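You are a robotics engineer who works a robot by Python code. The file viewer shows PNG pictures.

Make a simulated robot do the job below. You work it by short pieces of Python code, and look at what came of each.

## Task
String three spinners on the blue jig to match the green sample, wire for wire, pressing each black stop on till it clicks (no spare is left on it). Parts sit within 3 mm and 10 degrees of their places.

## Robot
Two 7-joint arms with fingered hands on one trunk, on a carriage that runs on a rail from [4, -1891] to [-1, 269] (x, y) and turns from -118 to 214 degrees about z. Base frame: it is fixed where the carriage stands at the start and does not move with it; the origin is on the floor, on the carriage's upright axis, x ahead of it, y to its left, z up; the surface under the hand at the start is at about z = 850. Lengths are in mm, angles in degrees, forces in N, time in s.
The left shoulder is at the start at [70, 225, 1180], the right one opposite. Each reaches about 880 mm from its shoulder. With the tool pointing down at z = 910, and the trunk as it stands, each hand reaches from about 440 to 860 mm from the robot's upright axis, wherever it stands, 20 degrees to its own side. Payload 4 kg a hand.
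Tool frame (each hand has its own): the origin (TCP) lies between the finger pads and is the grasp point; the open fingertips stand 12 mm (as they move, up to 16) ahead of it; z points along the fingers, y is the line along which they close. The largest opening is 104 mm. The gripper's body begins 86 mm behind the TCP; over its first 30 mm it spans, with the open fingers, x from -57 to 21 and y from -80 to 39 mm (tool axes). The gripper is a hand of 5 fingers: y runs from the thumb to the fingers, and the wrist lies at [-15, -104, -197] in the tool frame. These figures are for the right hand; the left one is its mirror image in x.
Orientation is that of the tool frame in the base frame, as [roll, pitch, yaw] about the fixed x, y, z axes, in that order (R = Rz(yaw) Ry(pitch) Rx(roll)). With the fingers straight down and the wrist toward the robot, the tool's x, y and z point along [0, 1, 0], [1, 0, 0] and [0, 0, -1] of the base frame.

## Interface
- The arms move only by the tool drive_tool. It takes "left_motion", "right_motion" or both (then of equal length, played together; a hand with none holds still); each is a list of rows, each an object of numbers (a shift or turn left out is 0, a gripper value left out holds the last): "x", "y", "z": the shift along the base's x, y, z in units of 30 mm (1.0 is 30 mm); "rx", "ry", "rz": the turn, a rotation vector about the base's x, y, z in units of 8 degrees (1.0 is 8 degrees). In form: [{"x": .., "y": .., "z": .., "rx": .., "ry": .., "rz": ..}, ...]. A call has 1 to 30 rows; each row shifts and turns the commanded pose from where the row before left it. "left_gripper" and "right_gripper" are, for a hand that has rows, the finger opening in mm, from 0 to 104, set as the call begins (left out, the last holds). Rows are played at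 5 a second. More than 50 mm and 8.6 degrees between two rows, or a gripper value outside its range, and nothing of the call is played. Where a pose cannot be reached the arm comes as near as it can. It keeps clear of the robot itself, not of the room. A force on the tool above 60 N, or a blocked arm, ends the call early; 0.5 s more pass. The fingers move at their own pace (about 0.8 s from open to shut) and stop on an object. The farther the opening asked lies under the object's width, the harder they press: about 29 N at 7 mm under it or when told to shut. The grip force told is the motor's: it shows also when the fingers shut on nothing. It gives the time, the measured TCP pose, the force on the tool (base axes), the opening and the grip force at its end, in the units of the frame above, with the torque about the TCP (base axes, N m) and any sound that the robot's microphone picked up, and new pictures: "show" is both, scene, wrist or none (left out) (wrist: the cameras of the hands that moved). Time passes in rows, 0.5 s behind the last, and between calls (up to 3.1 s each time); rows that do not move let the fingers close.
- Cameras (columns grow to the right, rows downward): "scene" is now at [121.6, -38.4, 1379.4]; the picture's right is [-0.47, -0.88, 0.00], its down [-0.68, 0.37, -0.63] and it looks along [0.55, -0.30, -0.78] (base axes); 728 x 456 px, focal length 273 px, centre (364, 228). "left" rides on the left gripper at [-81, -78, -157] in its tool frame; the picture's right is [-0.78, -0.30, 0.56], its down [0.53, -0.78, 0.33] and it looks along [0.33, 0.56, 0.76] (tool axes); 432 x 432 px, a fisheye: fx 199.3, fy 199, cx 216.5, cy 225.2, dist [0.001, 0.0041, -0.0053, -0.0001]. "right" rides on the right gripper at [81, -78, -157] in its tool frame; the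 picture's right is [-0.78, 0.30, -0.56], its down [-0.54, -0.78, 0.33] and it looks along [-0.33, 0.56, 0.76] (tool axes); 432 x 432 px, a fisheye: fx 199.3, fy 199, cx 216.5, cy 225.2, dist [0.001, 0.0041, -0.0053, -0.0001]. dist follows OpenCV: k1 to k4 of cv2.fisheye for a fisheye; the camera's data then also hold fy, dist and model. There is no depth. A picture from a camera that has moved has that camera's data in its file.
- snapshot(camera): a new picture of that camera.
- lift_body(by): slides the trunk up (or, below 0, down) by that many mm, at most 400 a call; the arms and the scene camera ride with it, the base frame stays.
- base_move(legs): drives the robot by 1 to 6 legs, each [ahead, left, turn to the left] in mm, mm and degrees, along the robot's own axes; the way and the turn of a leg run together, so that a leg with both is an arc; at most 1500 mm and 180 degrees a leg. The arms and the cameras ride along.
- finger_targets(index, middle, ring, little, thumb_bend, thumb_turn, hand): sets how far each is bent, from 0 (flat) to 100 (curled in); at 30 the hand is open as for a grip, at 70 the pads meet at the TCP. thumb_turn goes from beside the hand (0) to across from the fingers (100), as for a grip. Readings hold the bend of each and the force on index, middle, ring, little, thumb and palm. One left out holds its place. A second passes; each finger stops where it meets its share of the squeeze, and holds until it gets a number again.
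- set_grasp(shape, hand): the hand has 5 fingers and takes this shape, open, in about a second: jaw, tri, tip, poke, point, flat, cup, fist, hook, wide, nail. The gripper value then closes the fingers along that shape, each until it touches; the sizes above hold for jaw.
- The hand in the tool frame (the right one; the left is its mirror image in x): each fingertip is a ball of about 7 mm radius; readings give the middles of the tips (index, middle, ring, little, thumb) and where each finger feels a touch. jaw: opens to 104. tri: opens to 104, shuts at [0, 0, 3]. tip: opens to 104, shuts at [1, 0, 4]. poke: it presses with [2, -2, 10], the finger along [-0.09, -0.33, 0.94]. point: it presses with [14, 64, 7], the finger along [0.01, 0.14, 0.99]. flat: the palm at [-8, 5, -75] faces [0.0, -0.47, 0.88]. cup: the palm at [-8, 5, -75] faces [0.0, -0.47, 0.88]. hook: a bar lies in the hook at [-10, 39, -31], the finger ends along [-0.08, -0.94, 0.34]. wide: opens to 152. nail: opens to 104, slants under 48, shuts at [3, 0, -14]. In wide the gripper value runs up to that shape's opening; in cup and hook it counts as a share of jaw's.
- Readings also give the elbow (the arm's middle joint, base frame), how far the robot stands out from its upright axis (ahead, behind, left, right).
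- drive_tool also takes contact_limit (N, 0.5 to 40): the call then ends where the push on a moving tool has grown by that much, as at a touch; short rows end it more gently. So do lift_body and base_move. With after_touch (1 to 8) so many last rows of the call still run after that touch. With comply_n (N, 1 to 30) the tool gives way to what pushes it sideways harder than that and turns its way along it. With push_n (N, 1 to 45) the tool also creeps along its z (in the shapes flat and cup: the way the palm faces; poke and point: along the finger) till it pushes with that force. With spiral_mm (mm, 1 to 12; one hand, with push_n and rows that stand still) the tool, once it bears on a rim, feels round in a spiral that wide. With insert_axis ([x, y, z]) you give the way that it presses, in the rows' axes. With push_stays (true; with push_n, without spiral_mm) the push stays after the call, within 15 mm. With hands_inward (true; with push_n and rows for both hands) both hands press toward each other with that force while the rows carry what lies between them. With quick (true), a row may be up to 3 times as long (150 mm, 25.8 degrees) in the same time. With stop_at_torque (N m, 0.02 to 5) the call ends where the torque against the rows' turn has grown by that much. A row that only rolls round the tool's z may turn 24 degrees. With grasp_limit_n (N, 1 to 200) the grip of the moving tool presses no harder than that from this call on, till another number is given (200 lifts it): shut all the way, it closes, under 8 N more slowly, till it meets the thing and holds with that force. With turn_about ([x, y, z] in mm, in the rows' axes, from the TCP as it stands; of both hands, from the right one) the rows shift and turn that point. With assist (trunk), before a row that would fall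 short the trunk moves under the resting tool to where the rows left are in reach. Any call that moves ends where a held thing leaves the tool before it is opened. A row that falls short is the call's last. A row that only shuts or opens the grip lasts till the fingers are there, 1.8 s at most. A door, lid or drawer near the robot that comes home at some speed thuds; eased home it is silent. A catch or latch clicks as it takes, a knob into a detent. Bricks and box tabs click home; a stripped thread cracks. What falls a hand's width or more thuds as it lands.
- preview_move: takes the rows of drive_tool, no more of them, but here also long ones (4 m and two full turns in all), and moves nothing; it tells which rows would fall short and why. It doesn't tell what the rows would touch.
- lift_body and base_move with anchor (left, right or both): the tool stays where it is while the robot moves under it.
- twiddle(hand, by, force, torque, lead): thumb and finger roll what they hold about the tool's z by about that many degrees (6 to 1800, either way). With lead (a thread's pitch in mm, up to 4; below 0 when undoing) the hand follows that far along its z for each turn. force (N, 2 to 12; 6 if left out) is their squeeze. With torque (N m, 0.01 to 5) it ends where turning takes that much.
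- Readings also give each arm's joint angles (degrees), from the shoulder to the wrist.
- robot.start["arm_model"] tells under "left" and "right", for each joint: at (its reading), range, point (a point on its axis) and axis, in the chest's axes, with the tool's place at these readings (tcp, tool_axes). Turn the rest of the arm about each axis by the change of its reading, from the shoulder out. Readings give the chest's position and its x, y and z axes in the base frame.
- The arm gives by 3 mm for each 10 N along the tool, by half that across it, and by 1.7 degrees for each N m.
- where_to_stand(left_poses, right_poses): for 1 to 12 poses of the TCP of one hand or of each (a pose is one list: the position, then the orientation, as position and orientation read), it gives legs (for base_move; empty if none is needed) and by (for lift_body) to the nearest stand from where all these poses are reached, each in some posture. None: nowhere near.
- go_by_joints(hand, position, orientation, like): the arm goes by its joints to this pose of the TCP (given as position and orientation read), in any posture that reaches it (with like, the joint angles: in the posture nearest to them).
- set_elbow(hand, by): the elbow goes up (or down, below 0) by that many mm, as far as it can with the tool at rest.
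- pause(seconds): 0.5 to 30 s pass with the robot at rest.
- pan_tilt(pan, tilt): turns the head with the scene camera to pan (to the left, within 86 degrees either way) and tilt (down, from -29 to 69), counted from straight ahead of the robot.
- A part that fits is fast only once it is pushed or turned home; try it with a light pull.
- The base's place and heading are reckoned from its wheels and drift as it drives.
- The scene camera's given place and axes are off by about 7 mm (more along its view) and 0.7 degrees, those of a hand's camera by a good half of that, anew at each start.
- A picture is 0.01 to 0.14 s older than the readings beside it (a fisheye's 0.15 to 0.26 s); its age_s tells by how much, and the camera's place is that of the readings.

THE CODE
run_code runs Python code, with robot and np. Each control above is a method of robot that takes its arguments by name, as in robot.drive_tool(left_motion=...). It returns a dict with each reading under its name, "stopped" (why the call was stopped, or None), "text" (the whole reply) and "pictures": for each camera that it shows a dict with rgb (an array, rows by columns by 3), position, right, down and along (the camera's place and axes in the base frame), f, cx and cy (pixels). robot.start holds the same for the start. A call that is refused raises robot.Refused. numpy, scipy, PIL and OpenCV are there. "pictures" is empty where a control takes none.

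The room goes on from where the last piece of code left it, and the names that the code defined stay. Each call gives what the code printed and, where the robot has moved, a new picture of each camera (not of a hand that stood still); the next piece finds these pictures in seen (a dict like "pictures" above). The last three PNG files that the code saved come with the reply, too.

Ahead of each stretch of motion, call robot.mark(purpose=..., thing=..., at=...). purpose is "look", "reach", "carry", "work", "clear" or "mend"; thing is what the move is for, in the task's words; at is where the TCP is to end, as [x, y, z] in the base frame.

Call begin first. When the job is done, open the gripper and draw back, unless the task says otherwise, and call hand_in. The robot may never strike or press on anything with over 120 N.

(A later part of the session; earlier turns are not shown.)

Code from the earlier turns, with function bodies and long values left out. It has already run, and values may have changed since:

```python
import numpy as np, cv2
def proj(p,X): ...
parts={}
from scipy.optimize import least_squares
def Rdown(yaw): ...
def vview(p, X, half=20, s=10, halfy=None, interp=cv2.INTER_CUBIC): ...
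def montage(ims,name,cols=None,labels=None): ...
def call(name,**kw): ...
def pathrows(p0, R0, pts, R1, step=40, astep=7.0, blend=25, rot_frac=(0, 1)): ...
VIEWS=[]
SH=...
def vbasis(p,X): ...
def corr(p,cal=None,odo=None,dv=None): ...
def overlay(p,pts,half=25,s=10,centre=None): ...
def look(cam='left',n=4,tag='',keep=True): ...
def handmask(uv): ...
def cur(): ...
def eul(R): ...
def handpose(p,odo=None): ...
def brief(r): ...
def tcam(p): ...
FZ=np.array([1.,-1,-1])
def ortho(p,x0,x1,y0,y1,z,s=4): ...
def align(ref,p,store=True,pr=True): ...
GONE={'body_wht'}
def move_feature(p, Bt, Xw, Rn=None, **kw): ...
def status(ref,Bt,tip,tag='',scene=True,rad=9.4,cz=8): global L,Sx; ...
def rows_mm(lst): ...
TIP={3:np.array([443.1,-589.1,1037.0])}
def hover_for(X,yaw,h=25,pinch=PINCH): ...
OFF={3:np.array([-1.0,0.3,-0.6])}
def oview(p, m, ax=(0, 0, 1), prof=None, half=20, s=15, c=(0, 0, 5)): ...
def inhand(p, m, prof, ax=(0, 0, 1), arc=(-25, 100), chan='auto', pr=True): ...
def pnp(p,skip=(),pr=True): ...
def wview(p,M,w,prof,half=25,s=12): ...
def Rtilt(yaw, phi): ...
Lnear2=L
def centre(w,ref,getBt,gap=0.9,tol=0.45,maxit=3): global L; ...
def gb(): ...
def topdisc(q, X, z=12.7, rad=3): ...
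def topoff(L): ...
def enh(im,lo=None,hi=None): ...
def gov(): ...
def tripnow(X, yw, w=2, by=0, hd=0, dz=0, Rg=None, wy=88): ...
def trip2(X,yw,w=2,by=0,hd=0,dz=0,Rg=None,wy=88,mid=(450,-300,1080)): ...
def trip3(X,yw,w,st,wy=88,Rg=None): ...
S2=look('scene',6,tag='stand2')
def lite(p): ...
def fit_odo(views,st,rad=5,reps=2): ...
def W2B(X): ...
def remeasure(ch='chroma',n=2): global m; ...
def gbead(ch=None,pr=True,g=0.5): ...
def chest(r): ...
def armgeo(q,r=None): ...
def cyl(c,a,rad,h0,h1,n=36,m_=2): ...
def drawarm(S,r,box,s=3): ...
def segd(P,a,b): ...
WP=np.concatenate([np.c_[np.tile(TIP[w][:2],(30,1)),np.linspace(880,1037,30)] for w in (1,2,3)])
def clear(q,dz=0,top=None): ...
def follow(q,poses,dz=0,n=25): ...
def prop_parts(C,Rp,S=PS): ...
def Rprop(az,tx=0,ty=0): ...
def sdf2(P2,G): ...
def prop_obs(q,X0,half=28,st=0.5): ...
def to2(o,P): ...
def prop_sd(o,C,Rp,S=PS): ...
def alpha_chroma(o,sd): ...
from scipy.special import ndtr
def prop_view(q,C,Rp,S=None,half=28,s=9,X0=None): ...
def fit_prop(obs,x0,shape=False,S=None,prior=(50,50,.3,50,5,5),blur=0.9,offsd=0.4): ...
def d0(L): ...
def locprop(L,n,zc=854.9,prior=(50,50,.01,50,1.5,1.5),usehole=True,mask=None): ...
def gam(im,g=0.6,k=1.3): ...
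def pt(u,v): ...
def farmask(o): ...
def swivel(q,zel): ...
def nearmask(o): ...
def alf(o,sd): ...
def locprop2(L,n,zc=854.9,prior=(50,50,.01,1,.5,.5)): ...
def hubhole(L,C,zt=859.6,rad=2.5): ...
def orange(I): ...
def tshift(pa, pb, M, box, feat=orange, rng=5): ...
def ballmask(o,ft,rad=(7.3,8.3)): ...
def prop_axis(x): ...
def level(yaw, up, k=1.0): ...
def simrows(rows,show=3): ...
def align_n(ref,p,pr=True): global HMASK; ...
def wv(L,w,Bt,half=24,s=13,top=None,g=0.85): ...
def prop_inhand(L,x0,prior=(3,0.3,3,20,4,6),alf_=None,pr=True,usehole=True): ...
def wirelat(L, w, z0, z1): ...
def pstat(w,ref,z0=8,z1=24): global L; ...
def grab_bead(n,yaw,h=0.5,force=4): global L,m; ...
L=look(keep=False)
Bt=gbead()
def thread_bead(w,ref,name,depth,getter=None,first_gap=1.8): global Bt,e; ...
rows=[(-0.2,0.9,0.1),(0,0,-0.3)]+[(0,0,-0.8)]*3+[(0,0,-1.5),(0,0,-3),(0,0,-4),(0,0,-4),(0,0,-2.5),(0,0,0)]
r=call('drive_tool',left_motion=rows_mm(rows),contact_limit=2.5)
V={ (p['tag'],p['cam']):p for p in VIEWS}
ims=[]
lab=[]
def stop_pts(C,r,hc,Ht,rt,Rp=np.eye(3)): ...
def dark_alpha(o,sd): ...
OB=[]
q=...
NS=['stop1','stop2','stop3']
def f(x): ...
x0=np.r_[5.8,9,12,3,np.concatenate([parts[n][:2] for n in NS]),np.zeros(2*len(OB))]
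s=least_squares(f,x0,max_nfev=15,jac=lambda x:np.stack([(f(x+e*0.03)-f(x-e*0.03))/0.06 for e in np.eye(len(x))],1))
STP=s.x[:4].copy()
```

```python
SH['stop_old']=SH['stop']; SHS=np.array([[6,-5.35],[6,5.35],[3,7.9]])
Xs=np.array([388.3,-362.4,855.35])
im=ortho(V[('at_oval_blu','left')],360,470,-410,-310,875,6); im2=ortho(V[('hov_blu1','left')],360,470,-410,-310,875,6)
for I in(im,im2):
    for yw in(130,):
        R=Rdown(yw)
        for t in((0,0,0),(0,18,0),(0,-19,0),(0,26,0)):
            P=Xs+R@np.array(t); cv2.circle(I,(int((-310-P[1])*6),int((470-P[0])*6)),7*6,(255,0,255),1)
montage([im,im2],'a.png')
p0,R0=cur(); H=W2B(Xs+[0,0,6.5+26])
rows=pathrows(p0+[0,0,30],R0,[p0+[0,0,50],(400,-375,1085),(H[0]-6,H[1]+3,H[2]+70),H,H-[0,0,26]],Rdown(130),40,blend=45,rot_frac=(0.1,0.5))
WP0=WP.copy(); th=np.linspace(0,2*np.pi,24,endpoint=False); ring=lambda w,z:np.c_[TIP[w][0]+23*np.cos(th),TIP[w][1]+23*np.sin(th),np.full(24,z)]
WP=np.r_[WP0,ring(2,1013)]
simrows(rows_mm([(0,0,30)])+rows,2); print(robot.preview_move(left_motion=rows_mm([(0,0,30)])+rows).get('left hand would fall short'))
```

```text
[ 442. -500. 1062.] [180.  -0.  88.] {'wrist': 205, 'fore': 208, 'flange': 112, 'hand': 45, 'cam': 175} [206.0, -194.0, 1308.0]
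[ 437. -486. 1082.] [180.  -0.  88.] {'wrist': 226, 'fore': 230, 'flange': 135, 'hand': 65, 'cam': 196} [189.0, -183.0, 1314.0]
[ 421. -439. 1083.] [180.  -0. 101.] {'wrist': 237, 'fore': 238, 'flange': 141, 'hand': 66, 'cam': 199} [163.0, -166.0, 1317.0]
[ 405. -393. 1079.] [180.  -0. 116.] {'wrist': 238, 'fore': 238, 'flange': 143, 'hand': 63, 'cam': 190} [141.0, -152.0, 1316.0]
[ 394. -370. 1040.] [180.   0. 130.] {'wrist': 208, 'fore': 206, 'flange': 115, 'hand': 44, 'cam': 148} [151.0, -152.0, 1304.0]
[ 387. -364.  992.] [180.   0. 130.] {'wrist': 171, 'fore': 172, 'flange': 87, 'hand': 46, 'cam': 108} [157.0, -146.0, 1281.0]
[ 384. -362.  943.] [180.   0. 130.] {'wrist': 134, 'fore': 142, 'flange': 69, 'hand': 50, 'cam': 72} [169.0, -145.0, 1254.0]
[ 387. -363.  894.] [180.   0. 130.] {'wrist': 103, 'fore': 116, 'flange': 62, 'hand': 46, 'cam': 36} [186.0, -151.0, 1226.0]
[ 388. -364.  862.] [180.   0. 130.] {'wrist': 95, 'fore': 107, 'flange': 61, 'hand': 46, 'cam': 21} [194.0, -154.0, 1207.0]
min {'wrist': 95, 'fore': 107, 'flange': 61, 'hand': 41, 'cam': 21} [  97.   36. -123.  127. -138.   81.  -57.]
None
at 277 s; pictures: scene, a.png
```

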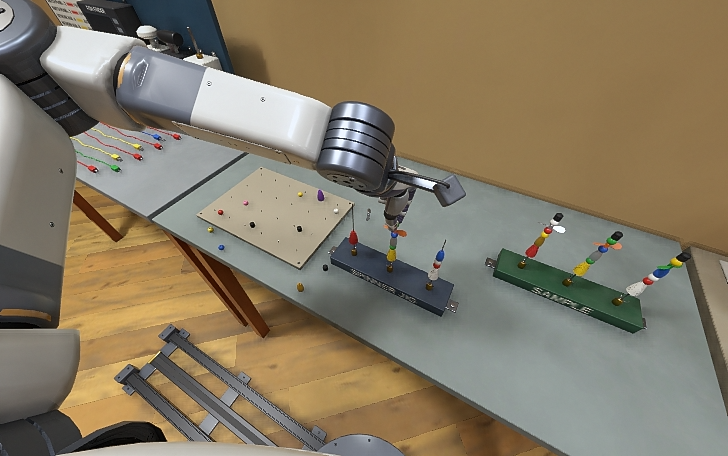

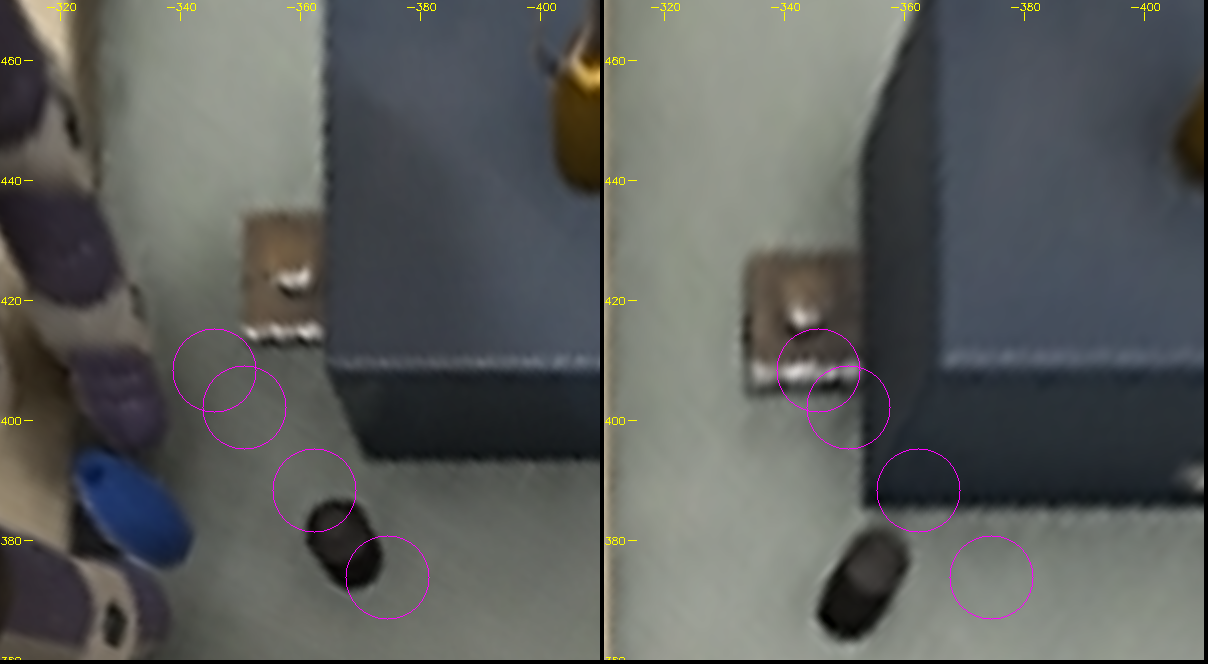

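```python
parts['stop3']=Xs.copy(); parts['stop1']=np.array([447.1,-243.8,867.35]); parts['stop2']=np.array([399.1,-129.7,867.35])
PST=np.array([0.3,0.3,6.8])   # stop's cylinder middle in the tool frame (table plane at 12.15)
H=W2B(hover_for(Xs,130,26,PST))
p0,R0=cur(); up=1062-p0[2]; p1=p0+[0,0,up]
robot.mark(purpose='clear',thing='green bead',at=list(p1))
r=call('drive_tool',left_motion=rows_mm([(0,0,0),(0,0,0),(0,0,up*.2),(0,0,up*.4),(0,0,up*.4)]),left_gripper=20); brief(r)
Sx=look('scene',5,keep=False); im1=overlay(Sx,[(TIP[2],0.5)],40,8,centre=(441,-499,1020))
robot.mark(purpose='reach',thing='black stop',at=list(H))
rest=pathrows(p1,R0,[p1+[0,0,20],(400,-375,1085),(H[0]-6,H[1]+3,H[2]+70),H],Rdown(130),42,blend=45,rot_frac=(0.1,0.55))
r=call('drive_tool',left_motion=rest+rows_mm([(0,0,0)]*3)); brief(r); print(clear(r['left_joint angles']))
L=look(tag='hov_stop3'); pnp(L,skip=('stop3',))
def locstop(L,n,zb,mask=None,pr=True):
    q=corr(L); C=np.r_[parts[n][:2],zb]; o=prop_obs(q,parts[n],half=14,st=0.4)
    for rep in range(2):
        sd=sdf2(to2(o,stop_pts(C,*STP)),o['G']); mk=(sd<2.5)&(sd>-2.5)
        Y=o['I']@np.array([.299,.587,.114]); 
        if mask is not None: mk&=mask(o)
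        bg=np.median(Y[(sd>2)&(sd<3.5)]); fg=np.median(Y[(sd<-1)&(sd>-2.5)]); al=np.clip((bg-Y)/(bg-fg),0,1)
        f=lambda x:(ndtr(-sdf2(to2(o,stop_pts(np.r_[x,zb],*STP)),o['G'])/(0.5*o['px']))-al)[mk]
        s=least_squares(f,C[:2],loss='soft_l1',f_scale=0.2,jac=lambda x:np.stack([(f(x+e*0.03)-f(x-e*0.03))/0.06 for e in np.eye(2)],1)); C=np.r_[s.x,zb]
    X=C+[0,0,5.35]; T,R=handpose(L)
    if pr: print(n,X.round(2),'was',parts[n],'in tool',(R.T@(X-T)).round(2).tolist())
    return X
X=locstop(L,'stop3',850)
montage([gam(wview(L,X,np.array([0,0,1.]),SHS,30,10),0.7,1.3),im1],'a.png')
```

```text
t 279.0 stop None pos [440.8, -498.7, 1063.1] [179.9, -0.2, 88.1] F [0.1, -0.3, -0.1] None gap 20.0 0.1 touch None q [ 116.   29. -102.  121. -107.   68. -103.]
t 282.7 stop None pos [388.1, -362.2, 886.8] [-180.0, 0.0, 129.9] F [-0.1, -0.4, 0.4] [0.12, 0.48, -0.17] gap 20.0 0.1 touch None q [ 101.   37. -122.  129. -134.   82.  -58.]
{'wrist': 100, 'fore': 113, 'flange': 62, 'hand': 47, 'cam': 31, 'elbow': [187.0, -151.0, 1223.0]}
pnp {'yel1': 0.2} pins [0.93] dv [ 0.67 -0.62  0.2  -0.    0.01 -0.05] sd [0.5  0.64 0.45]
stop3 [ 389.  -362.3  855.4] was [ 388.3 -362.4  855.4] in tool [0.3, 0.01, 30.54]
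at 283 s; pictures: scene, left, a.png
```

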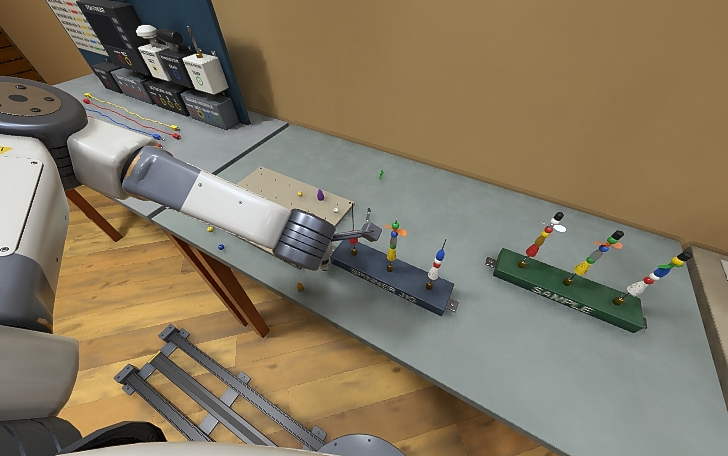

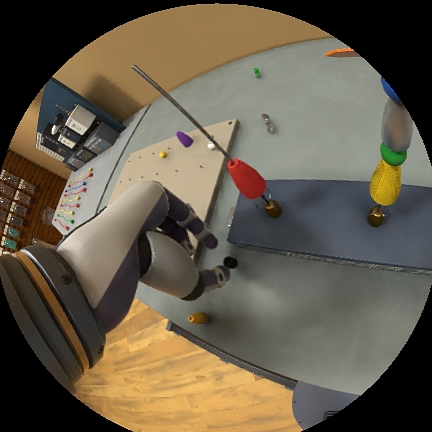

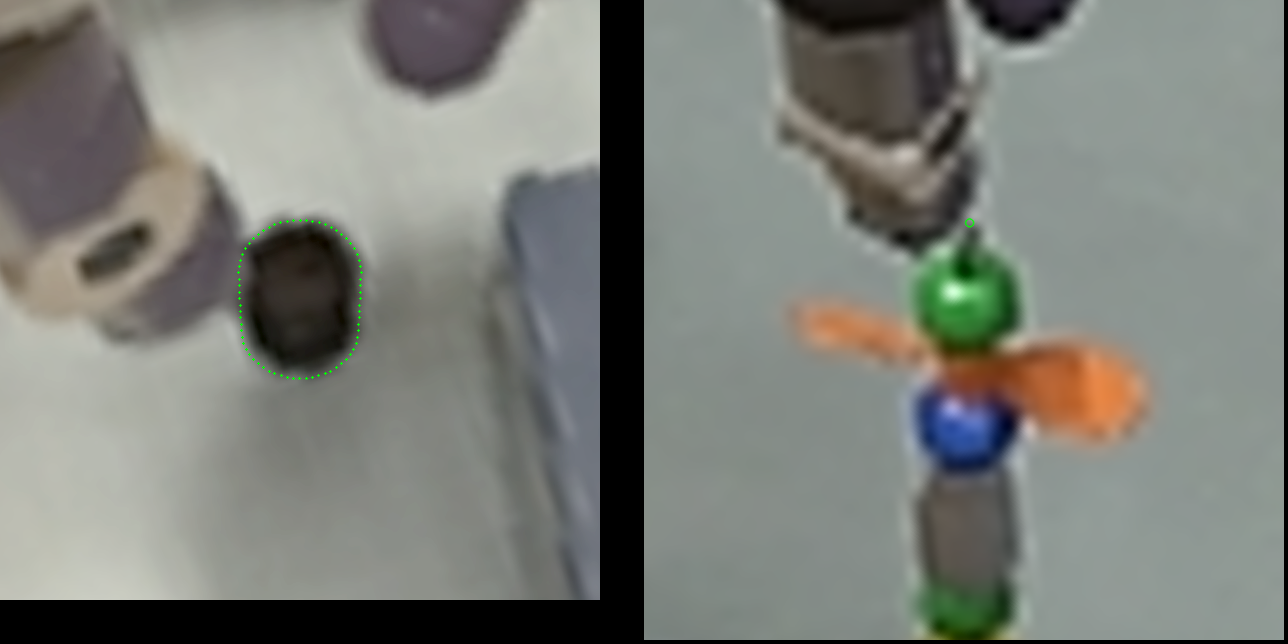

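```python
Lst=L; parts['stop3']=X
r=move_feature(L,PST,X+[0,0,0.2],Rdown(130),step=8,contact_limit=3,still=3); print(clear(r['left_joint angles']))
L=look(tag='at_stop3',n=6); L['dv']=d0(L); X=locstop(L,'stop3',850); T,R=handpose(L); b=R.T@(X-T)
montage([gam(oview(L,b,prof=SHS),0.7,1.3),gam(overlay(Lst,[(TIP[1],0.8),(TIP[1]-[0,0,2],0.8),(TIP[1]-[0,0,4],0.8)],10,30,centre=TIP[1]-[0,0,3]),0.8,1.2)],'a.png')
```

```text
shift [-0.23, -0.22, -23.54]
t 284.5 stop None pos [389.0, -362.8, 864.2] [-180.0, 0.0, 129.9] F [-0.3, -0.6, -0.3] [-0.04, 0.02, 0.09] gap 20.0 0.0 touch None q [  98.   36. -124.  127. -137.   81.  -57.]
{'wrist': 94, 'fore': 107, 'flange': 61, 'hand': 47, 'cam': 22, 'elbow': [193.0, -153.0, 1208.0]}
stop3 [ 388.4 -360.1  855.4] was [ 389.  -362.3  855.4] in tool [0.82, 0.36, 9.04]
at 285 s; pictures: scene, left, a.png
```

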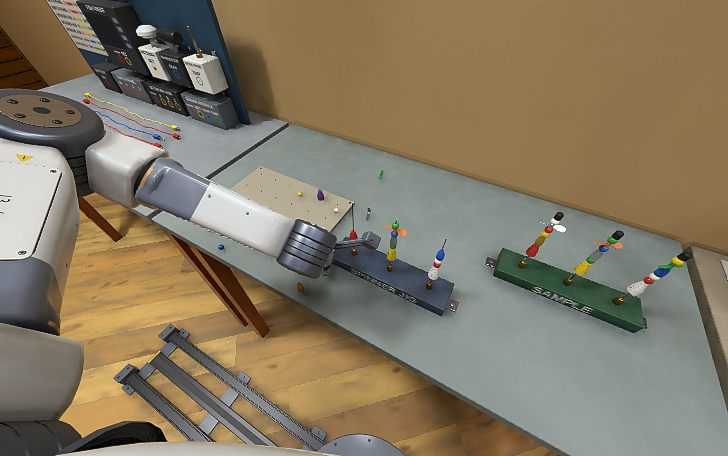

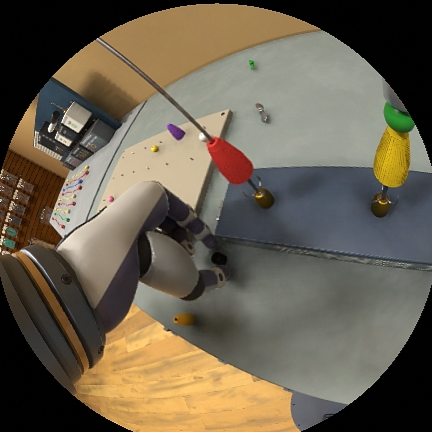

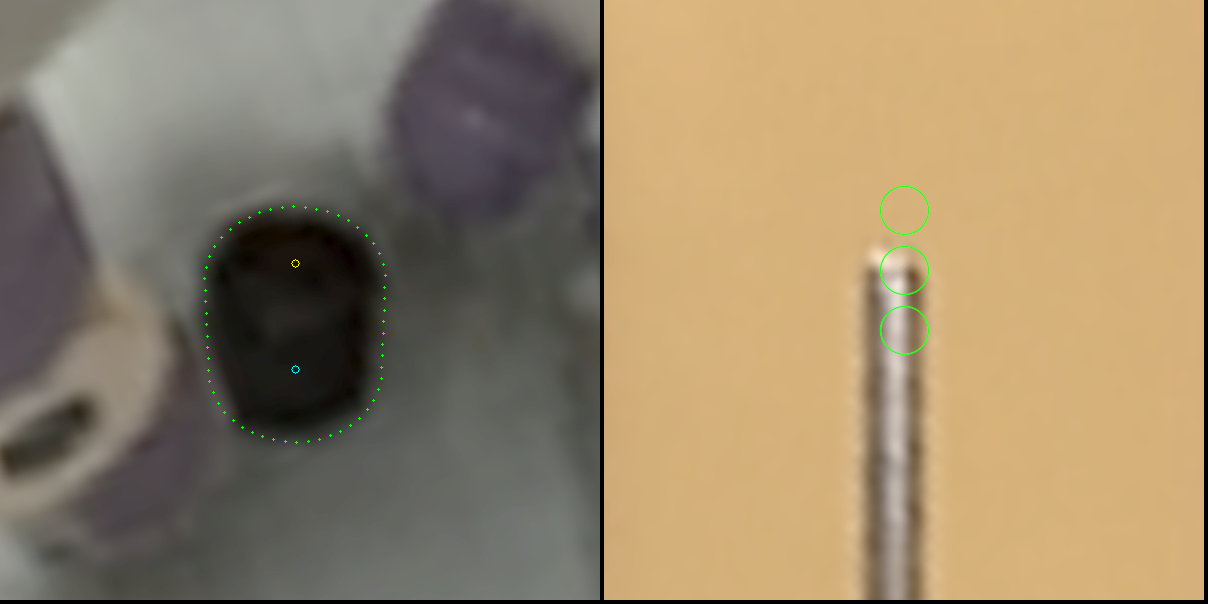

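```python
align(Lst,L); X=locstop(L,'stop3',850); T,R=handpose(L); b=R.T@(X-T); print(b)
d=R@(b-PST); print(d)
r=call('drive_tool',left_motion=rows_mm([d*[0.7,0.7,1],(0,0,0),(0,0,0)])); brief(r)
L=look(keep=False,n=6); L['dv']=d0(L); align(Lst,L); X=locstop(L,'stop3',850); T,R=handpose(L); b=R.T@(X-T)
montage([gam(oview(L,b,prof=SHS),0.7,1.3)],'a.png')
```

```text
align 21749 cc 0.73 [ 1.43 -2.43  0.33  0.18  0.19  0.  ] sd [0.02 0.06 0.06 0.01 0.02 0.01]
stop3 [ 389.2 -361.4  855.4] was [ 389.  -362.3  855.4] in tool [1.08, 0.64, 9.55]
[1.1 0.6 9.6]
[-0.3  0.8 -2.8]
t 285.2 stop None pos [387.8, -362.3, 862.8] [-180.0, 0.0, 129.9] F [-0.1, 0.9, 0.1] [0.0, 0.07, -0.27] gap 20.1 0.0 touch None q [  98.   36. -124.  127. -137.   81.  -57.]
align 21671 cc 0.71 [ 0.69 -1.52  1.83  0.18  0.25  0.03] sd [0.03 0.07 0.07 0.01 0.02 0.01]
stop3 [ 389.1 -361.   855.4] was [ 389.  -362.3  855.4] in tool [1.4, 0.79, 7.99]
at 285 s; pictures: scene, a.png
```

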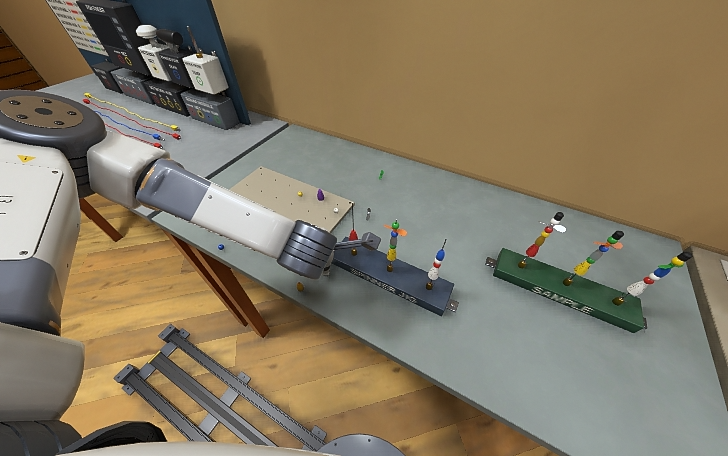

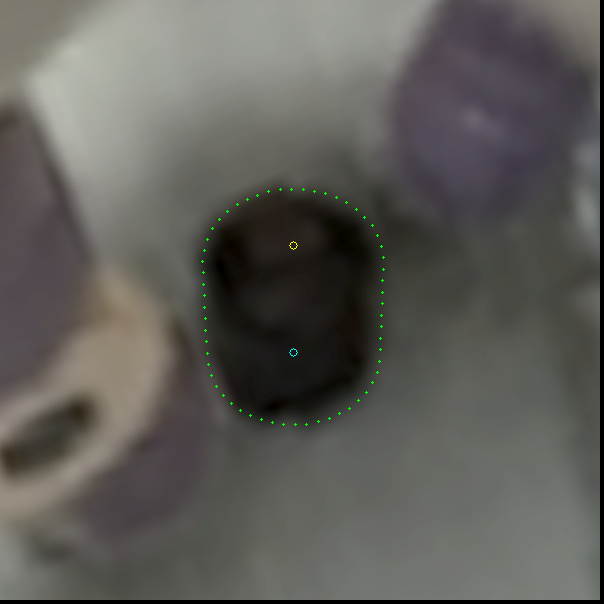

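```python
T,R=handpose(L); d=R@np.array([0.7,0.2,0])
r=call('drive_tool',left_motion=rows_mm([d+[0,0,-0.8],(0,0,0),(0,0,0),(0,0,0)]),push_n=1.5); brief(r); print(r['left_finger forces'],r['left_fingertips'])
L=look(keep=False,n=6); L['dv']=d0(L); align(Lst,L); X=locstop(L,'stop3',850); T,R=handpose(L); b=R.T@(X-T)
montage([gam(oview(L,b,prof=SHS),0.7,1.3)],'a.png')
```

```text
t 286.2 stop None pos [387.8, -361.4, 863.5] [179.9, 0.1, 129.9] F [1.5, -0.3, 3.1] [0.65, -0.41, 2.83] gap 19.9 0.0 touch [[-3.2, 19.5, 12.2], None, None, None, None] q [  98.   37. -124.  127. -138.   81.  -57.]
[2.5, 0.0, 0.0, 0.0, 0.1, 0.0] [[1.0, 16.5, 4.0], [9.2, -4.2, -47.2], [25.1, -7.7, -55.7], [36.0, -7.4, -62.2], [-0.8, -17.8, 3.4]]
align 21616 cc 0.69 [-0.38 -1.48  1.33  0.26  0.3   0.05] sd [0.03 0.07 0.06 0.01 0.02 0.01]
stop3 [ 389.2 -361.2  855.4] was [ 389.  -362.3  855.4] in tool [0.3, 0.03, 7.23]
at 286 s; pictures: scene, a.png
```

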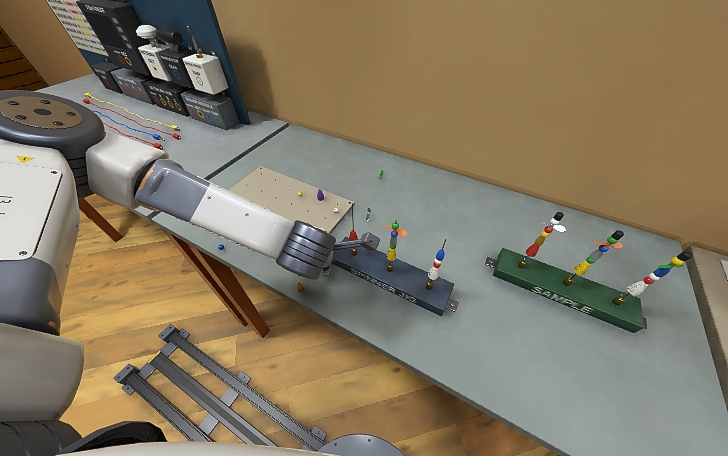

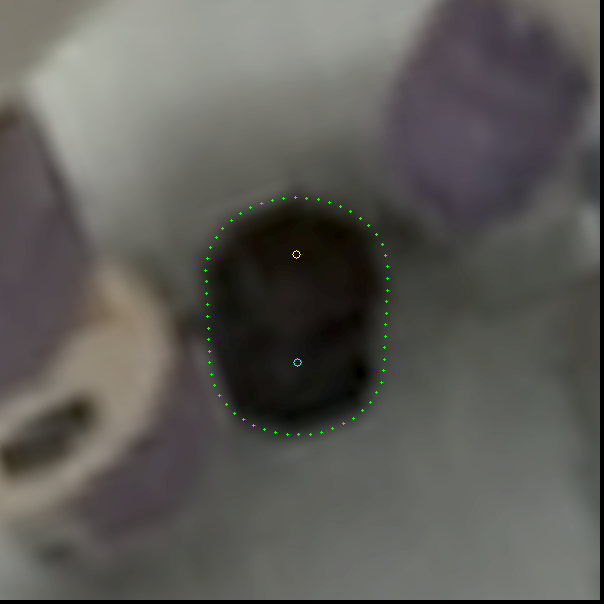

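```python
Lpre=L; m=np.array([0.15,-0.15,6.9])
r=call('drive_tool',left_motion=rows_mm([(0,0,0.6),(0,0,0),(0,0,0)]),left_gripper=0,grasp_limit_n=4); brief(r); print(r['left_finger forces'],r['left_fingertips'])
L=Lgrip=look(keep=False,n=6); s=inhand(L,m,SHS,arc=(-10,100))
montage([gam(oview(p,m,prof=SHS),0.6,1.5) for p in(Lpre,L)],'a.png')
```

```text
t 287.8 stop None pos [388.3, -361.4, 863.0] [-180.0, 0.0, 129.9] F [0.1, -0.4, 2.2] [-0.31, 0.23, 1.09] gap 2.3 2.8 touch [[-2.3, 5.6, 6.1], None, None, None, [-1.4, -6.3, 3.3]] q [  98.   37. -124.  127. -137.   81.  -57.]
[4.9, 0.0, 0.0, 0.0, 4.2, 0.0] [[-0.9, 9.2, 5.3], [9.0, -3.9, -52.4], [25.5, -6.9, -60.7], [35.4, -6.9, -65.9], [1.1, -13.0, 3.6]]
in-hand shift lat 0.31 down 0.68 rms 0.11
at 288 s; pictures: scene, left, a.png
```

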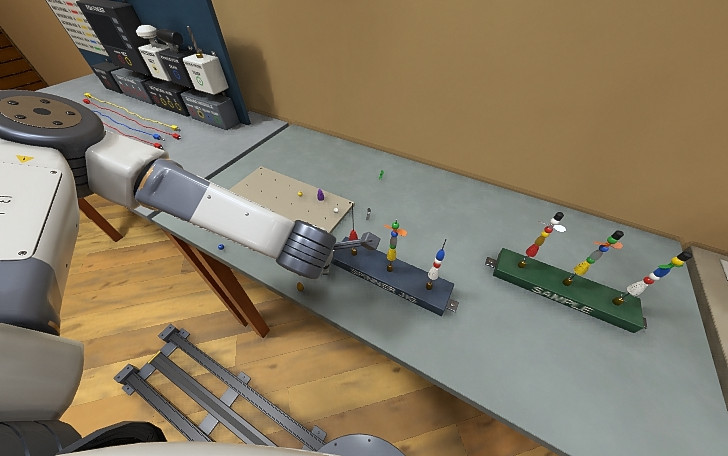

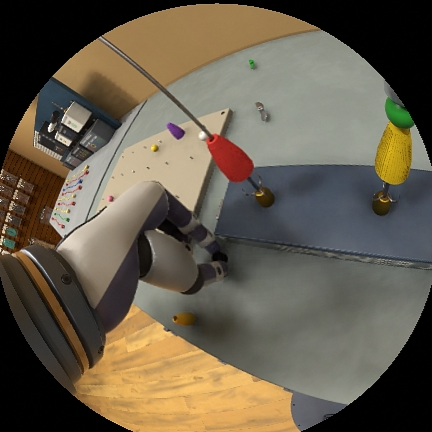

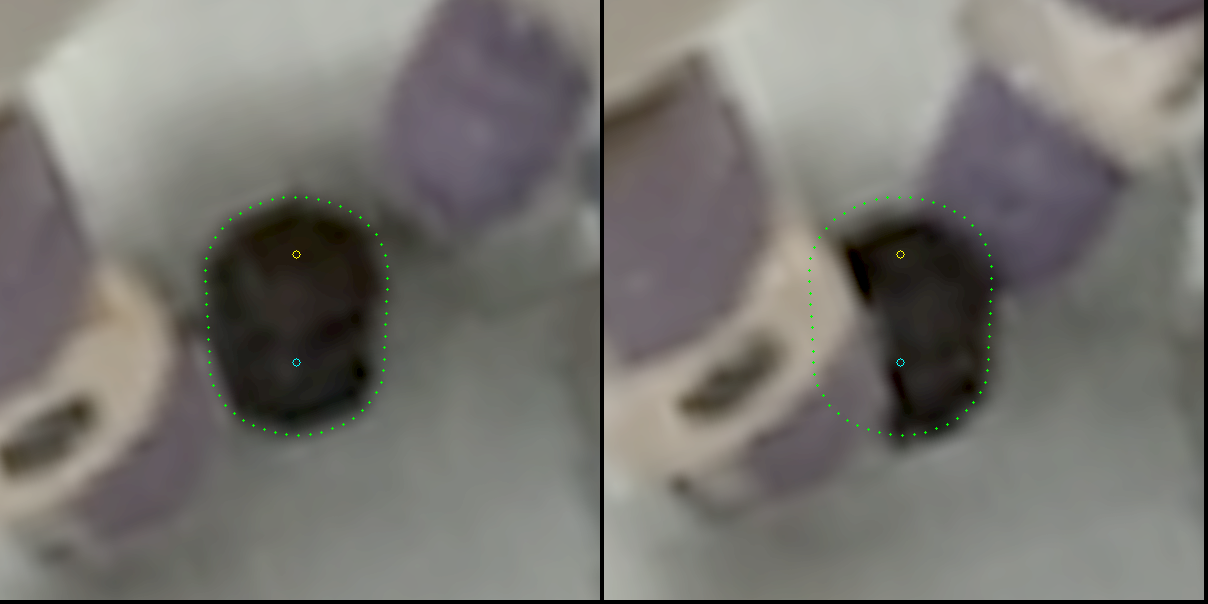

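```python
robot.mark(purpose='carry',thing='black stop to wire 2',at=[441.8,-499.4,1056])
r=call('drive_tool',left_motion=rows_mm([(0,0,5),(-0.5,0,10),(0,0,0),(0,0,0)])); brief(r); print(r['left_finger forces'],r['left_fingertips'])
L=look(keep=False,n=6); s=inhand(L,m,SHS,arc=(-10,100))
montage([gam(oview(p,m,prof=SHS),0.6,1.5) for p in(Lgrip,L)],'a.png')
```

```text
t 288.8 stop None pos [389.3, -360.6, 876.6] [-180.0, 0.0, 129.9] F [0.0, 0.6, -0.4] [-0.03, -0.22, 0.11] gap 2.2 2.8 touch [[-1.9, 4.2, 6.4], None, None, None, [-0.9, -7.1, 4.6]] q [ 100.   37. -123.  128. -135.   81.  -58.]
[3.9, 0.1, 0.0, 0.0, 3.8, 0.0] [[-0.9, 9.2, 5.3], [9.0, -3.9, -52.4], [25.5, -6.9, -60.7], [35.7, -7.2, -67.3], [1.1, -13.0, 3.6]]
in-hand shift lat 0.09 down 1.45 rms 0.15
at 289 s; pictures: scene, left, a.png
```

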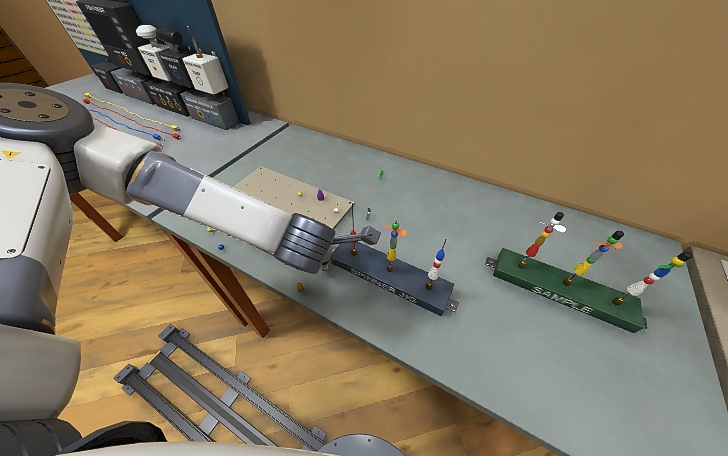

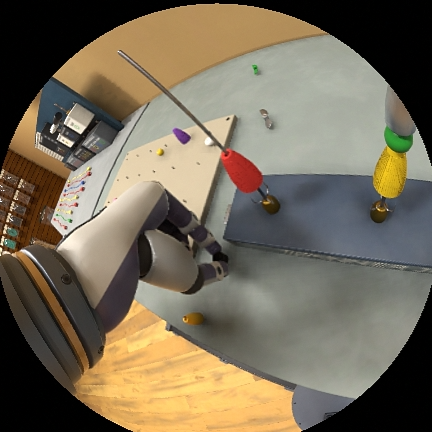

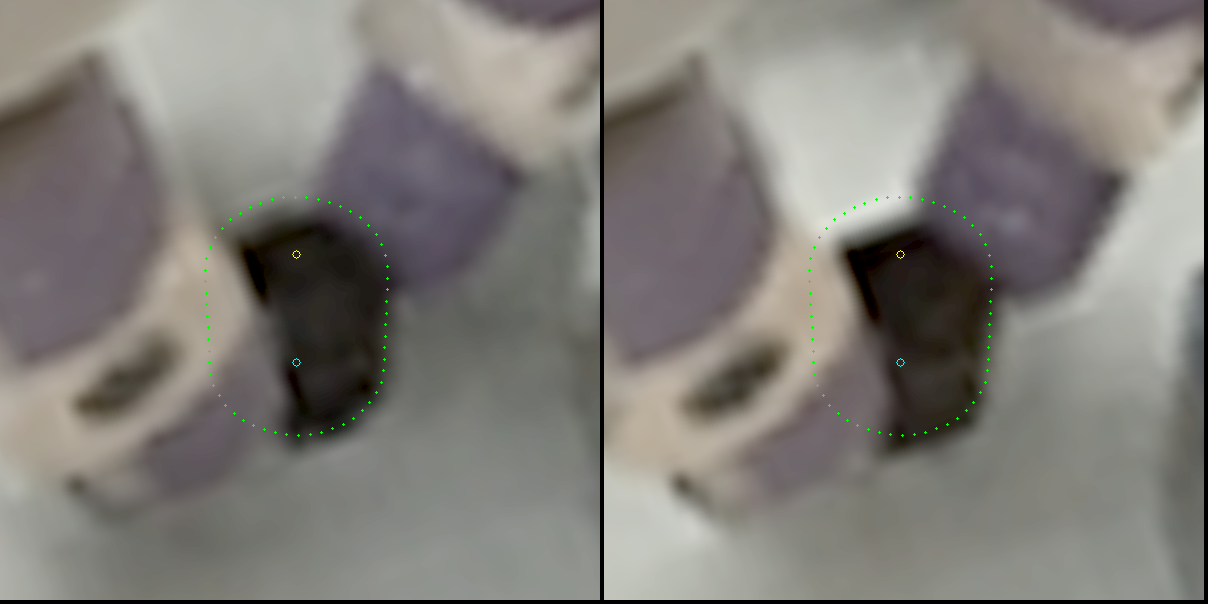

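```python
Llift=L
r=call('pause',seconds=0.8); brief(r); print(r['left_finger forces'],r['left_fingertips'])
L=look(keep=False,n=8); s=inhand(L,m,SHS,arc=(-10,100)); lum=lambda I:np.log(I.mean(-1)+8)
print(tshift(Llift,L,m,(-4,9,-10,11),feat=lum,rng=2),tshift(Lgrip,L,m,(-3,4,-10,-3),feat=lum,rng=2),tshift(Lgrip,L,m,(0,9,2,11),feat=lum,rng=2))
def stop_inhand(L,x0,prior=(2,0.35,1.0,6,6),pr=True):
    # base centre (z-up tool frame) and two tilts, from the visible outline
    q=tcam(L); x0=np.array(x0,float); o=prop_obs(q,x0[:3]+[0,0,6],half=14,st=0.35); Y=o['I']@np.array([.299,.587,.114]); x=x0.copy()
    ft=np.array(L['r']['left_fingertips'])+[1.1,0.95,0.5]; G=o['G']
    for rep in range(3):
        P=lambda x:to2(o,stop_pts(x[:3],*STP,Rp=Rprop(0,x[3],x[4]))); sd=sdf2(P(x),G); c=P(x).mean(0); ang=np.degrees(np.arctan2(G[...,1]-c[1],G[...,0]-c[0]))
        fg=np.median(Y[(sd<-1.2)&(G[...,0]>c[0])]); al=np.zeros_like(Y); mk=np.zeros(Y.shape,bool)
        for a0,a1 in((-112,-92),(-55,-25),(-15,10),(10,35),(35,60),(60,88)):
            k=(ang>=a0)&(ang<a1); bg=np.median(Y[k&(sd>1.6)&(sd<3)]); al[k]=np.clip((bg-Y[k])/(bg-fg),0,1)
            if bg-fg>12: mk|=k&(np.abs(sd)<2.2)
        f=lambda x:np.r_[(ndtr(-sdf2(P(x),G)/(0.5*o['px']))-al)[mk]/0.15*0.35/o['px']/2,(x-x0)/np.array(prior)]
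        s=least_squares(f,x,jac=lambda x:np.stack([(f(x+e*0.03)-f(x-e*0.03))/0.06 for e in np.eye(5)],1),max_nfev=10); x=s.x
    if pr: print('  stop base',(x[:3]*FZ).round(2).tolist(),'tilt',x[3:].round(1),'sd',np.sqrt(np.diag(np.linalg.inv(s.jac.T@s.jac))).round(1))
    return x
def sview(L,x,half=18,s=16):
    q=tcam(L); X=np.array([0,0,-6.]); im=gam(vview(q,X,half,s),0.6,1.5).copy(); a,r_,d,D=vbasis(q,X); o=dict(q=q,a=a,r=r_,d=d,D=D)
    for u in to2(o,stop_pts(x[:3],*STP,Rp=Rprop(0,x[3],x[4]))): cv2.circle(im,(int((u[0]+half)*s),int((u[1]+half)*s)),1,(0,255,0),-1)
    return im
xg=stop_inhand(Lgrip,[-0.5,0.7,-12.6,0,0],prior=(2,2,0.2,2,2)); xS=stop_inhand(L,[xg[0],xg[1],-13.1,0,0])
montage([sview(Lgrip,xg),sview(L,xS)],'a.png')
```

```text
t 289.6 stop None pos [389.0, -360.7, 876.9] [-180.0, 0.0, 129.9] F [0.3, 0.3, -0.2] [-0.08, 0.11, -0.06] gap 2.2 3.1 touch [[-1.7, 4.4, 6.1], None, None, None, [-1.1, -7.1, 4.3]] q [ 100.   37. -123.  128. -135.   81.  -58.]
[3.8, 0.0, 0.1, 0.0, 3.9, 0.1] [[-0.9, 9.2, 5.3], [9.0, -3.9, -52.4], [25.5, -6.9, -60.7], [35.7, -7.2, -67.3], [1.1, -13.0, 3.6]]
in-hand shift lat 0.09 down 1.47 rms 0.17
(array([0., 0.]), np.float64(0.9914697054366606)) (array([0.1, 0.6]), np.float64(0.9676634074540785)) (array([-0.3,  0.8]), np.float64(0.9651710315206181))
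  stop base [-0.57, -0.29, 12.6] tilt [ 0.4 -0.5] sd [0.2 0.3 0.2 1.7 1.6]
  stop base [-0.27, -0.47, 13.76] tilt [ 3.2 -2.8] sd [0.3 0.3 0.7 3.4 2.7]
at 290 s; pictures: scene, a.png
```

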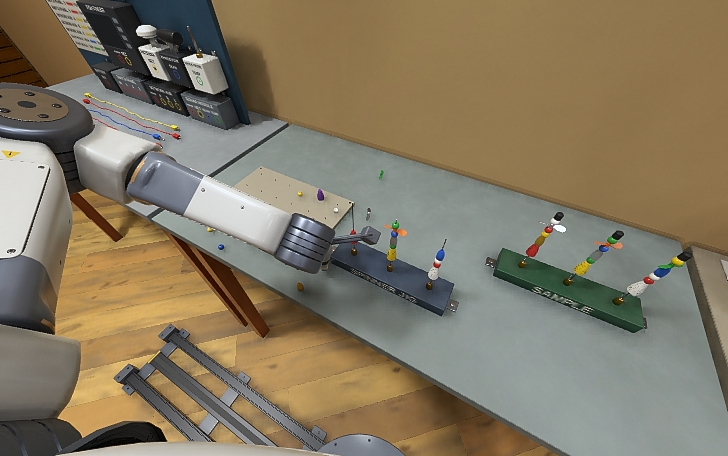

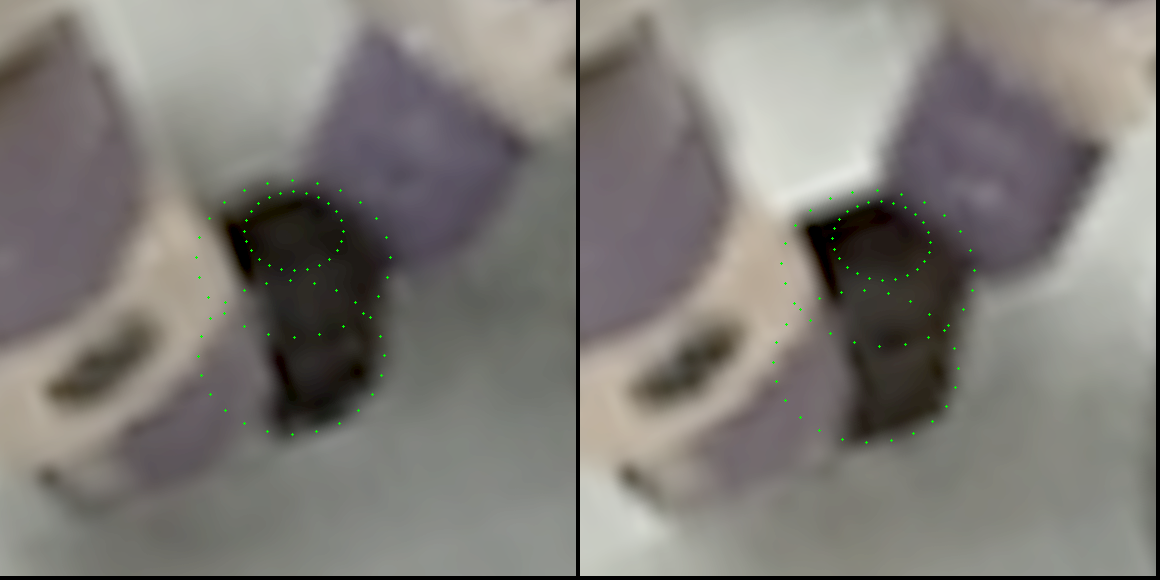

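```python
GONE.add('stop3'); Lg2=L; Bt=xS[:3]*FZ
p0,R0=cur(); Rn=Rdown(88); H=TIP[2]+[0,0,7]-Rn@Bt+OFF[2]
rows=pathrows(p0,R0,[p0+[-5,2,70],(392,-368,1085),(432,-460,1092),H+[0,6,18],H],Rn,34,blend=45,rot_frac=(0.35,0.88))
s=robot.preview_move(left_motion=rows).get('left hand would fall short'); print(s,len(rows)); simrows(rows,100); assert not s
r=call('drive_tool',left_motion=rows+rows_mm([(0,0,0)]*3)); brief(r); print(r['left_fingertips'],r['left_finger forces'])
L=look(keep=False,n=6); align(Lnear2,L); xS=stop_inhand(L,[xS[0],0.5,-13.7,xS[3],xS[4]],prior=(2,0.5,0.5,4,4)); Bt=xS[:3]*FZ
T,R=handpose(L); print('hole-tip',(T+R@Bt-TIP[2]).round(2))
montage([sview(L,xS),wv(L,2,Bt,24,12)],'a.png')
```

```text
None 13
[ 387. -360.  890.] [180.  -0. 130.] {'wrist': 102, 'fore': 115, 'flange': 63, 'hand': 49, 'cam': 35} [184.0, -149.0, 1224.0]
[ 443. -500. 1058.] [180.   0.  88.] {'wrist': 201, 'fore': 204, 'flange': 108, 'hand': 41, 'cam': 171} [204.0, -196.0, 1311.0]
min {'wrist': 102, 'fore': 115, 'flange': 63, 'hand': 41, 'cam': 35} [ 116.   28. -103.  121. -107.   67. -103.]
t 292.9 stop None pos [442.5, -500.6, 1057.9] [-180.0, -0.2, 87.9] F [-0.2, -0.2, 0.3] [0.05, -0.18, -0.28] gap 4.5 3.2 touch [[-1.7, 4.4, 4.8], None, None, None, [-2.2, -6.9, 4.3]] q [ 116.   28. -103.  121. -107.   67. -103.]
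[[-1.4, 10.8, 4.2], [9.0, -3.9, -52.4], [25.5, -6.9, -60.7], [35.7, -7.2, -67.3], [-0.8, -11.8, 3.0]] [4.1, 0.0, 0.0, 0.0, 4.1, 0.0]
align 17963 cc 0.76 [ 0.26 -0.73 -0.11  0.1  -0.04 -0.21] sd [0.06 0.09 0.06 0.01 0.01 0.01]
  stop base [-0.93, -0.12, 13.51] tilt [ 6.9 -1.9] sd [0.3 0.3 0.5 2.9 2.3]
hole-tip [ 0.3 -2.7  7.5]
at 293 s; pictures: scene, left, a.png
```

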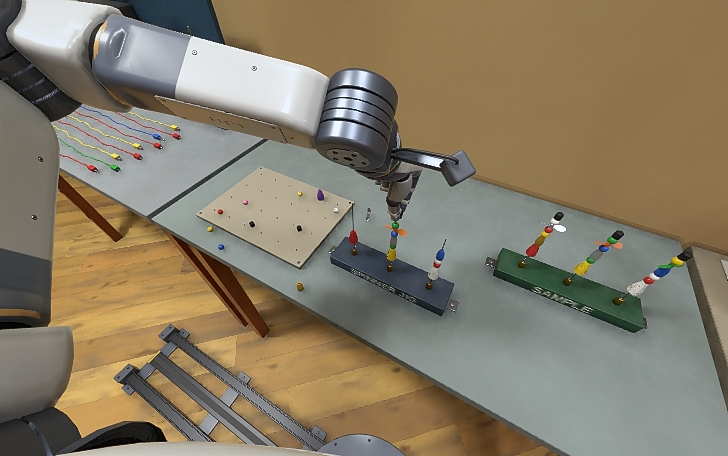

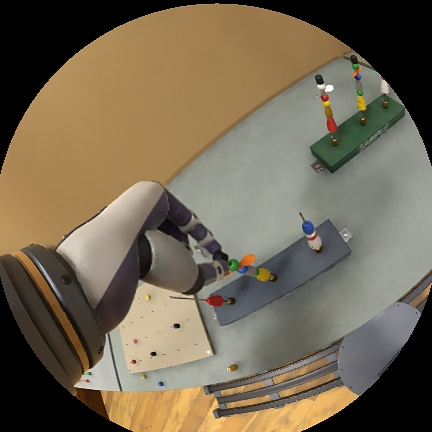

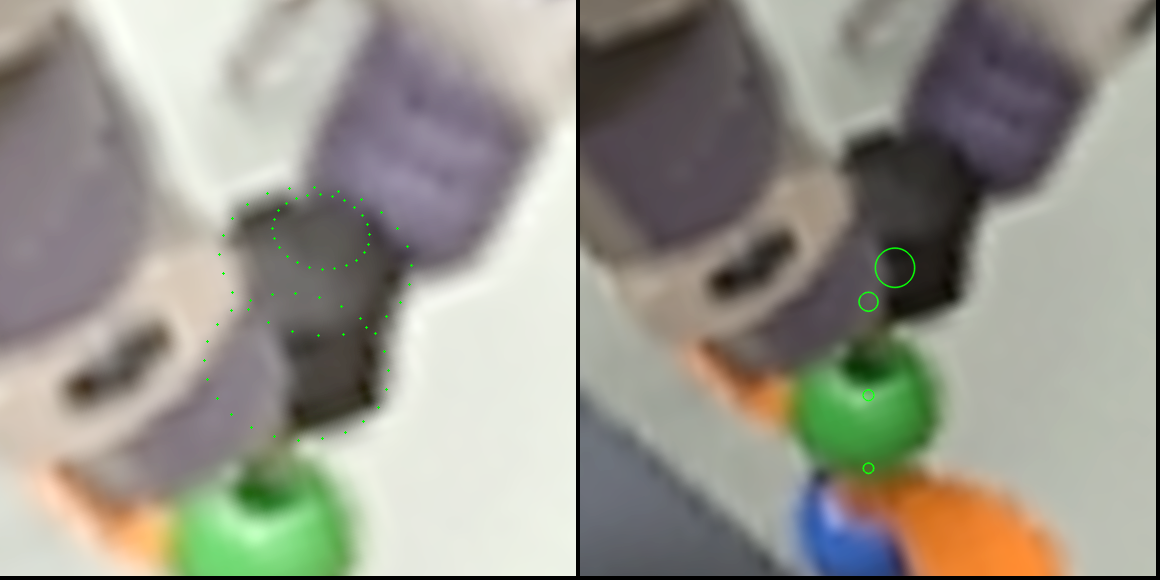

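```python
up=Rprop(0,xS[3],xS[4])[:,2]*FZ; Rn=level(88,up,0.65); print(eul(Rn))
r=move_feature(L,Bt,TIP[2]+[0,0,1.6],Rn,step=12,still=3)
def sstat(w,ref,pr=True):
    global L,xS,Bt
    L=look(keep=False,n=6); L['dv']=d0(L); align(ref,L,pr=False); xS=stop_inhand(L,[xS[0],xS[1],xS[2],xS[3],xS[4]],prior=(1.5,1,0.25,3,3),pr=pr); Bt=xS[:3]*FZ
    T,R=handpose(L); e=T+R@Bt-TIP[w]; print('hole-tip',e.round(2).tolist())
    montage([sview(L,xS),wv(L,w,Bt,24,12)],'a.png'); return e
xS0=xS.copy(); e=sstat(2,Lnear2); print(T+R@(xS0[:3]*FZ)-TIP[2])
```

```text
[175.5   1.2  88. ]
shift [-1.35, 3.08, -5.92]
t 293.8 stop None pos [441.5, -498.2, 1052.3] [175.7, 1.2, 88.0] F [0.0, -0.6, 0.4] [-0.11, 0.37, 0.29] gap 4.5 3.2 touch [[-2.2, 5.7, 4.4], None, None, None, [-1.2, -6.4, 3.9]] q [ 115.   31. -103.  125. -114.   66.  -98.]
  stop base [-0.89, -0.14, 13.52] tilt [ 7.6 -1.5] sd [0.2 0.3 0.2 2.5 2. ]
hole-tip [0.42, -0.47, 2.0]
[ 0.3 -2.7  7.5]
at 294 s; pictures: scene, left, a.png
```

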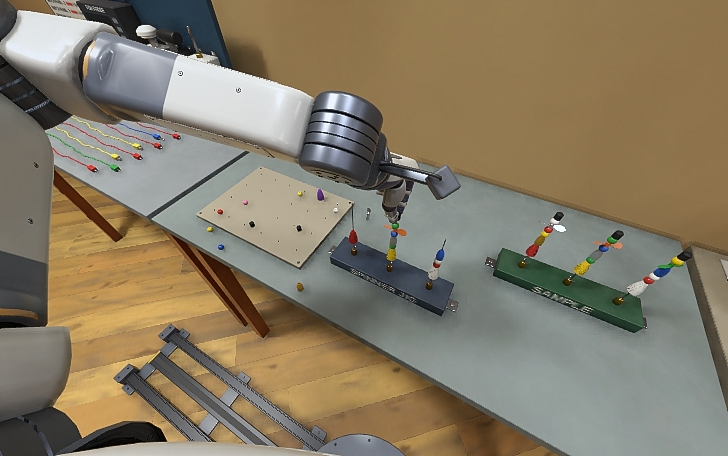

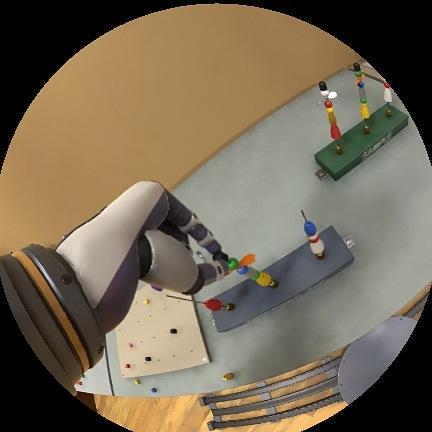

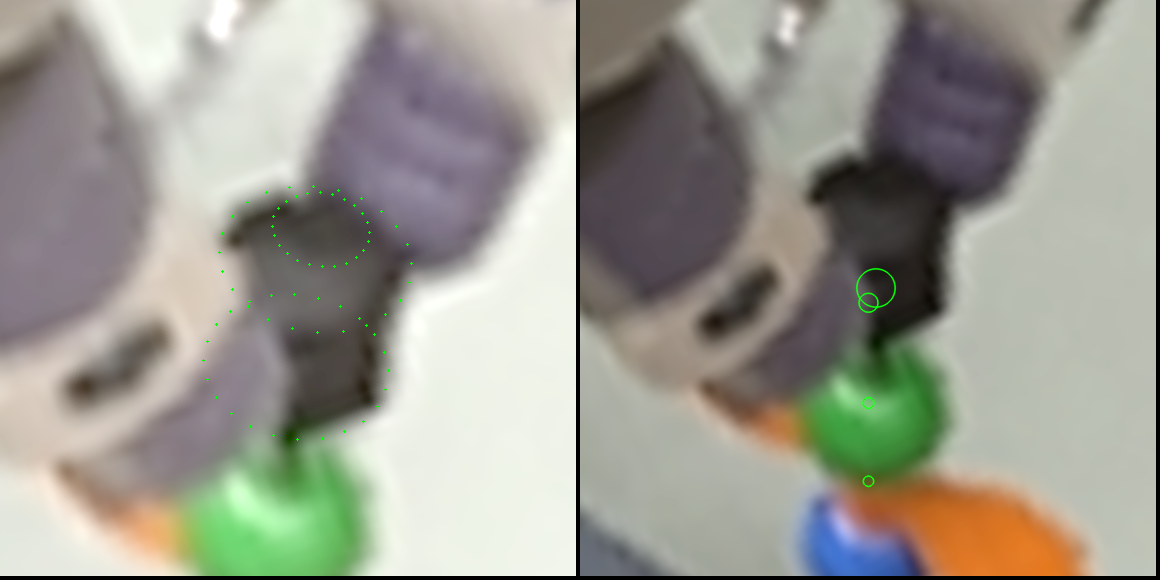

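```python
robot.mark(purpose='work',thing='press black stop on wire 2',at=[441.5,-498.2,1042])
r=call('drive_tool',left_motion=rows_mm([(0,0,-0.9)]*12+[(0,0,0)]),contact_limit=2.5); brief(r); print(r['left_fingertips'],r['left_finger forces'])
e=sstat(2,Lnear2)
```

```text
t 296.6 stop None pos [440.9, -498.1, 1043.0] [175.5, 1.3, 87.9] F [0.9, 0.5, 2.2] None gap 4.6 3.0 touch [[-1.9, 5.1, 4.7], None, None, None, [-2.2, -6.6, 3.9]] q [ 114.   30. -104.  125. -116.   65.  -97.]
[[-1.4, 10.8, 4.2], [9.0, -3.9, -52.4], [25.5, -6.9, -60.7], [35.7, -7.2, -67.3], [-0.8, -11.8, 3.0]] [4.7, 0.1, 0.0, 0.0, 4.5, 0.0]
  stop base [-0.45, 0.14, 13.49] tilt [ 8.1 -0.9] sd [0.2 0.3 0.2 2.5 2. ]
hole-tip [0.83, -0.19, -8.22]
at 297 s; pictures: scene, left, a.png
```

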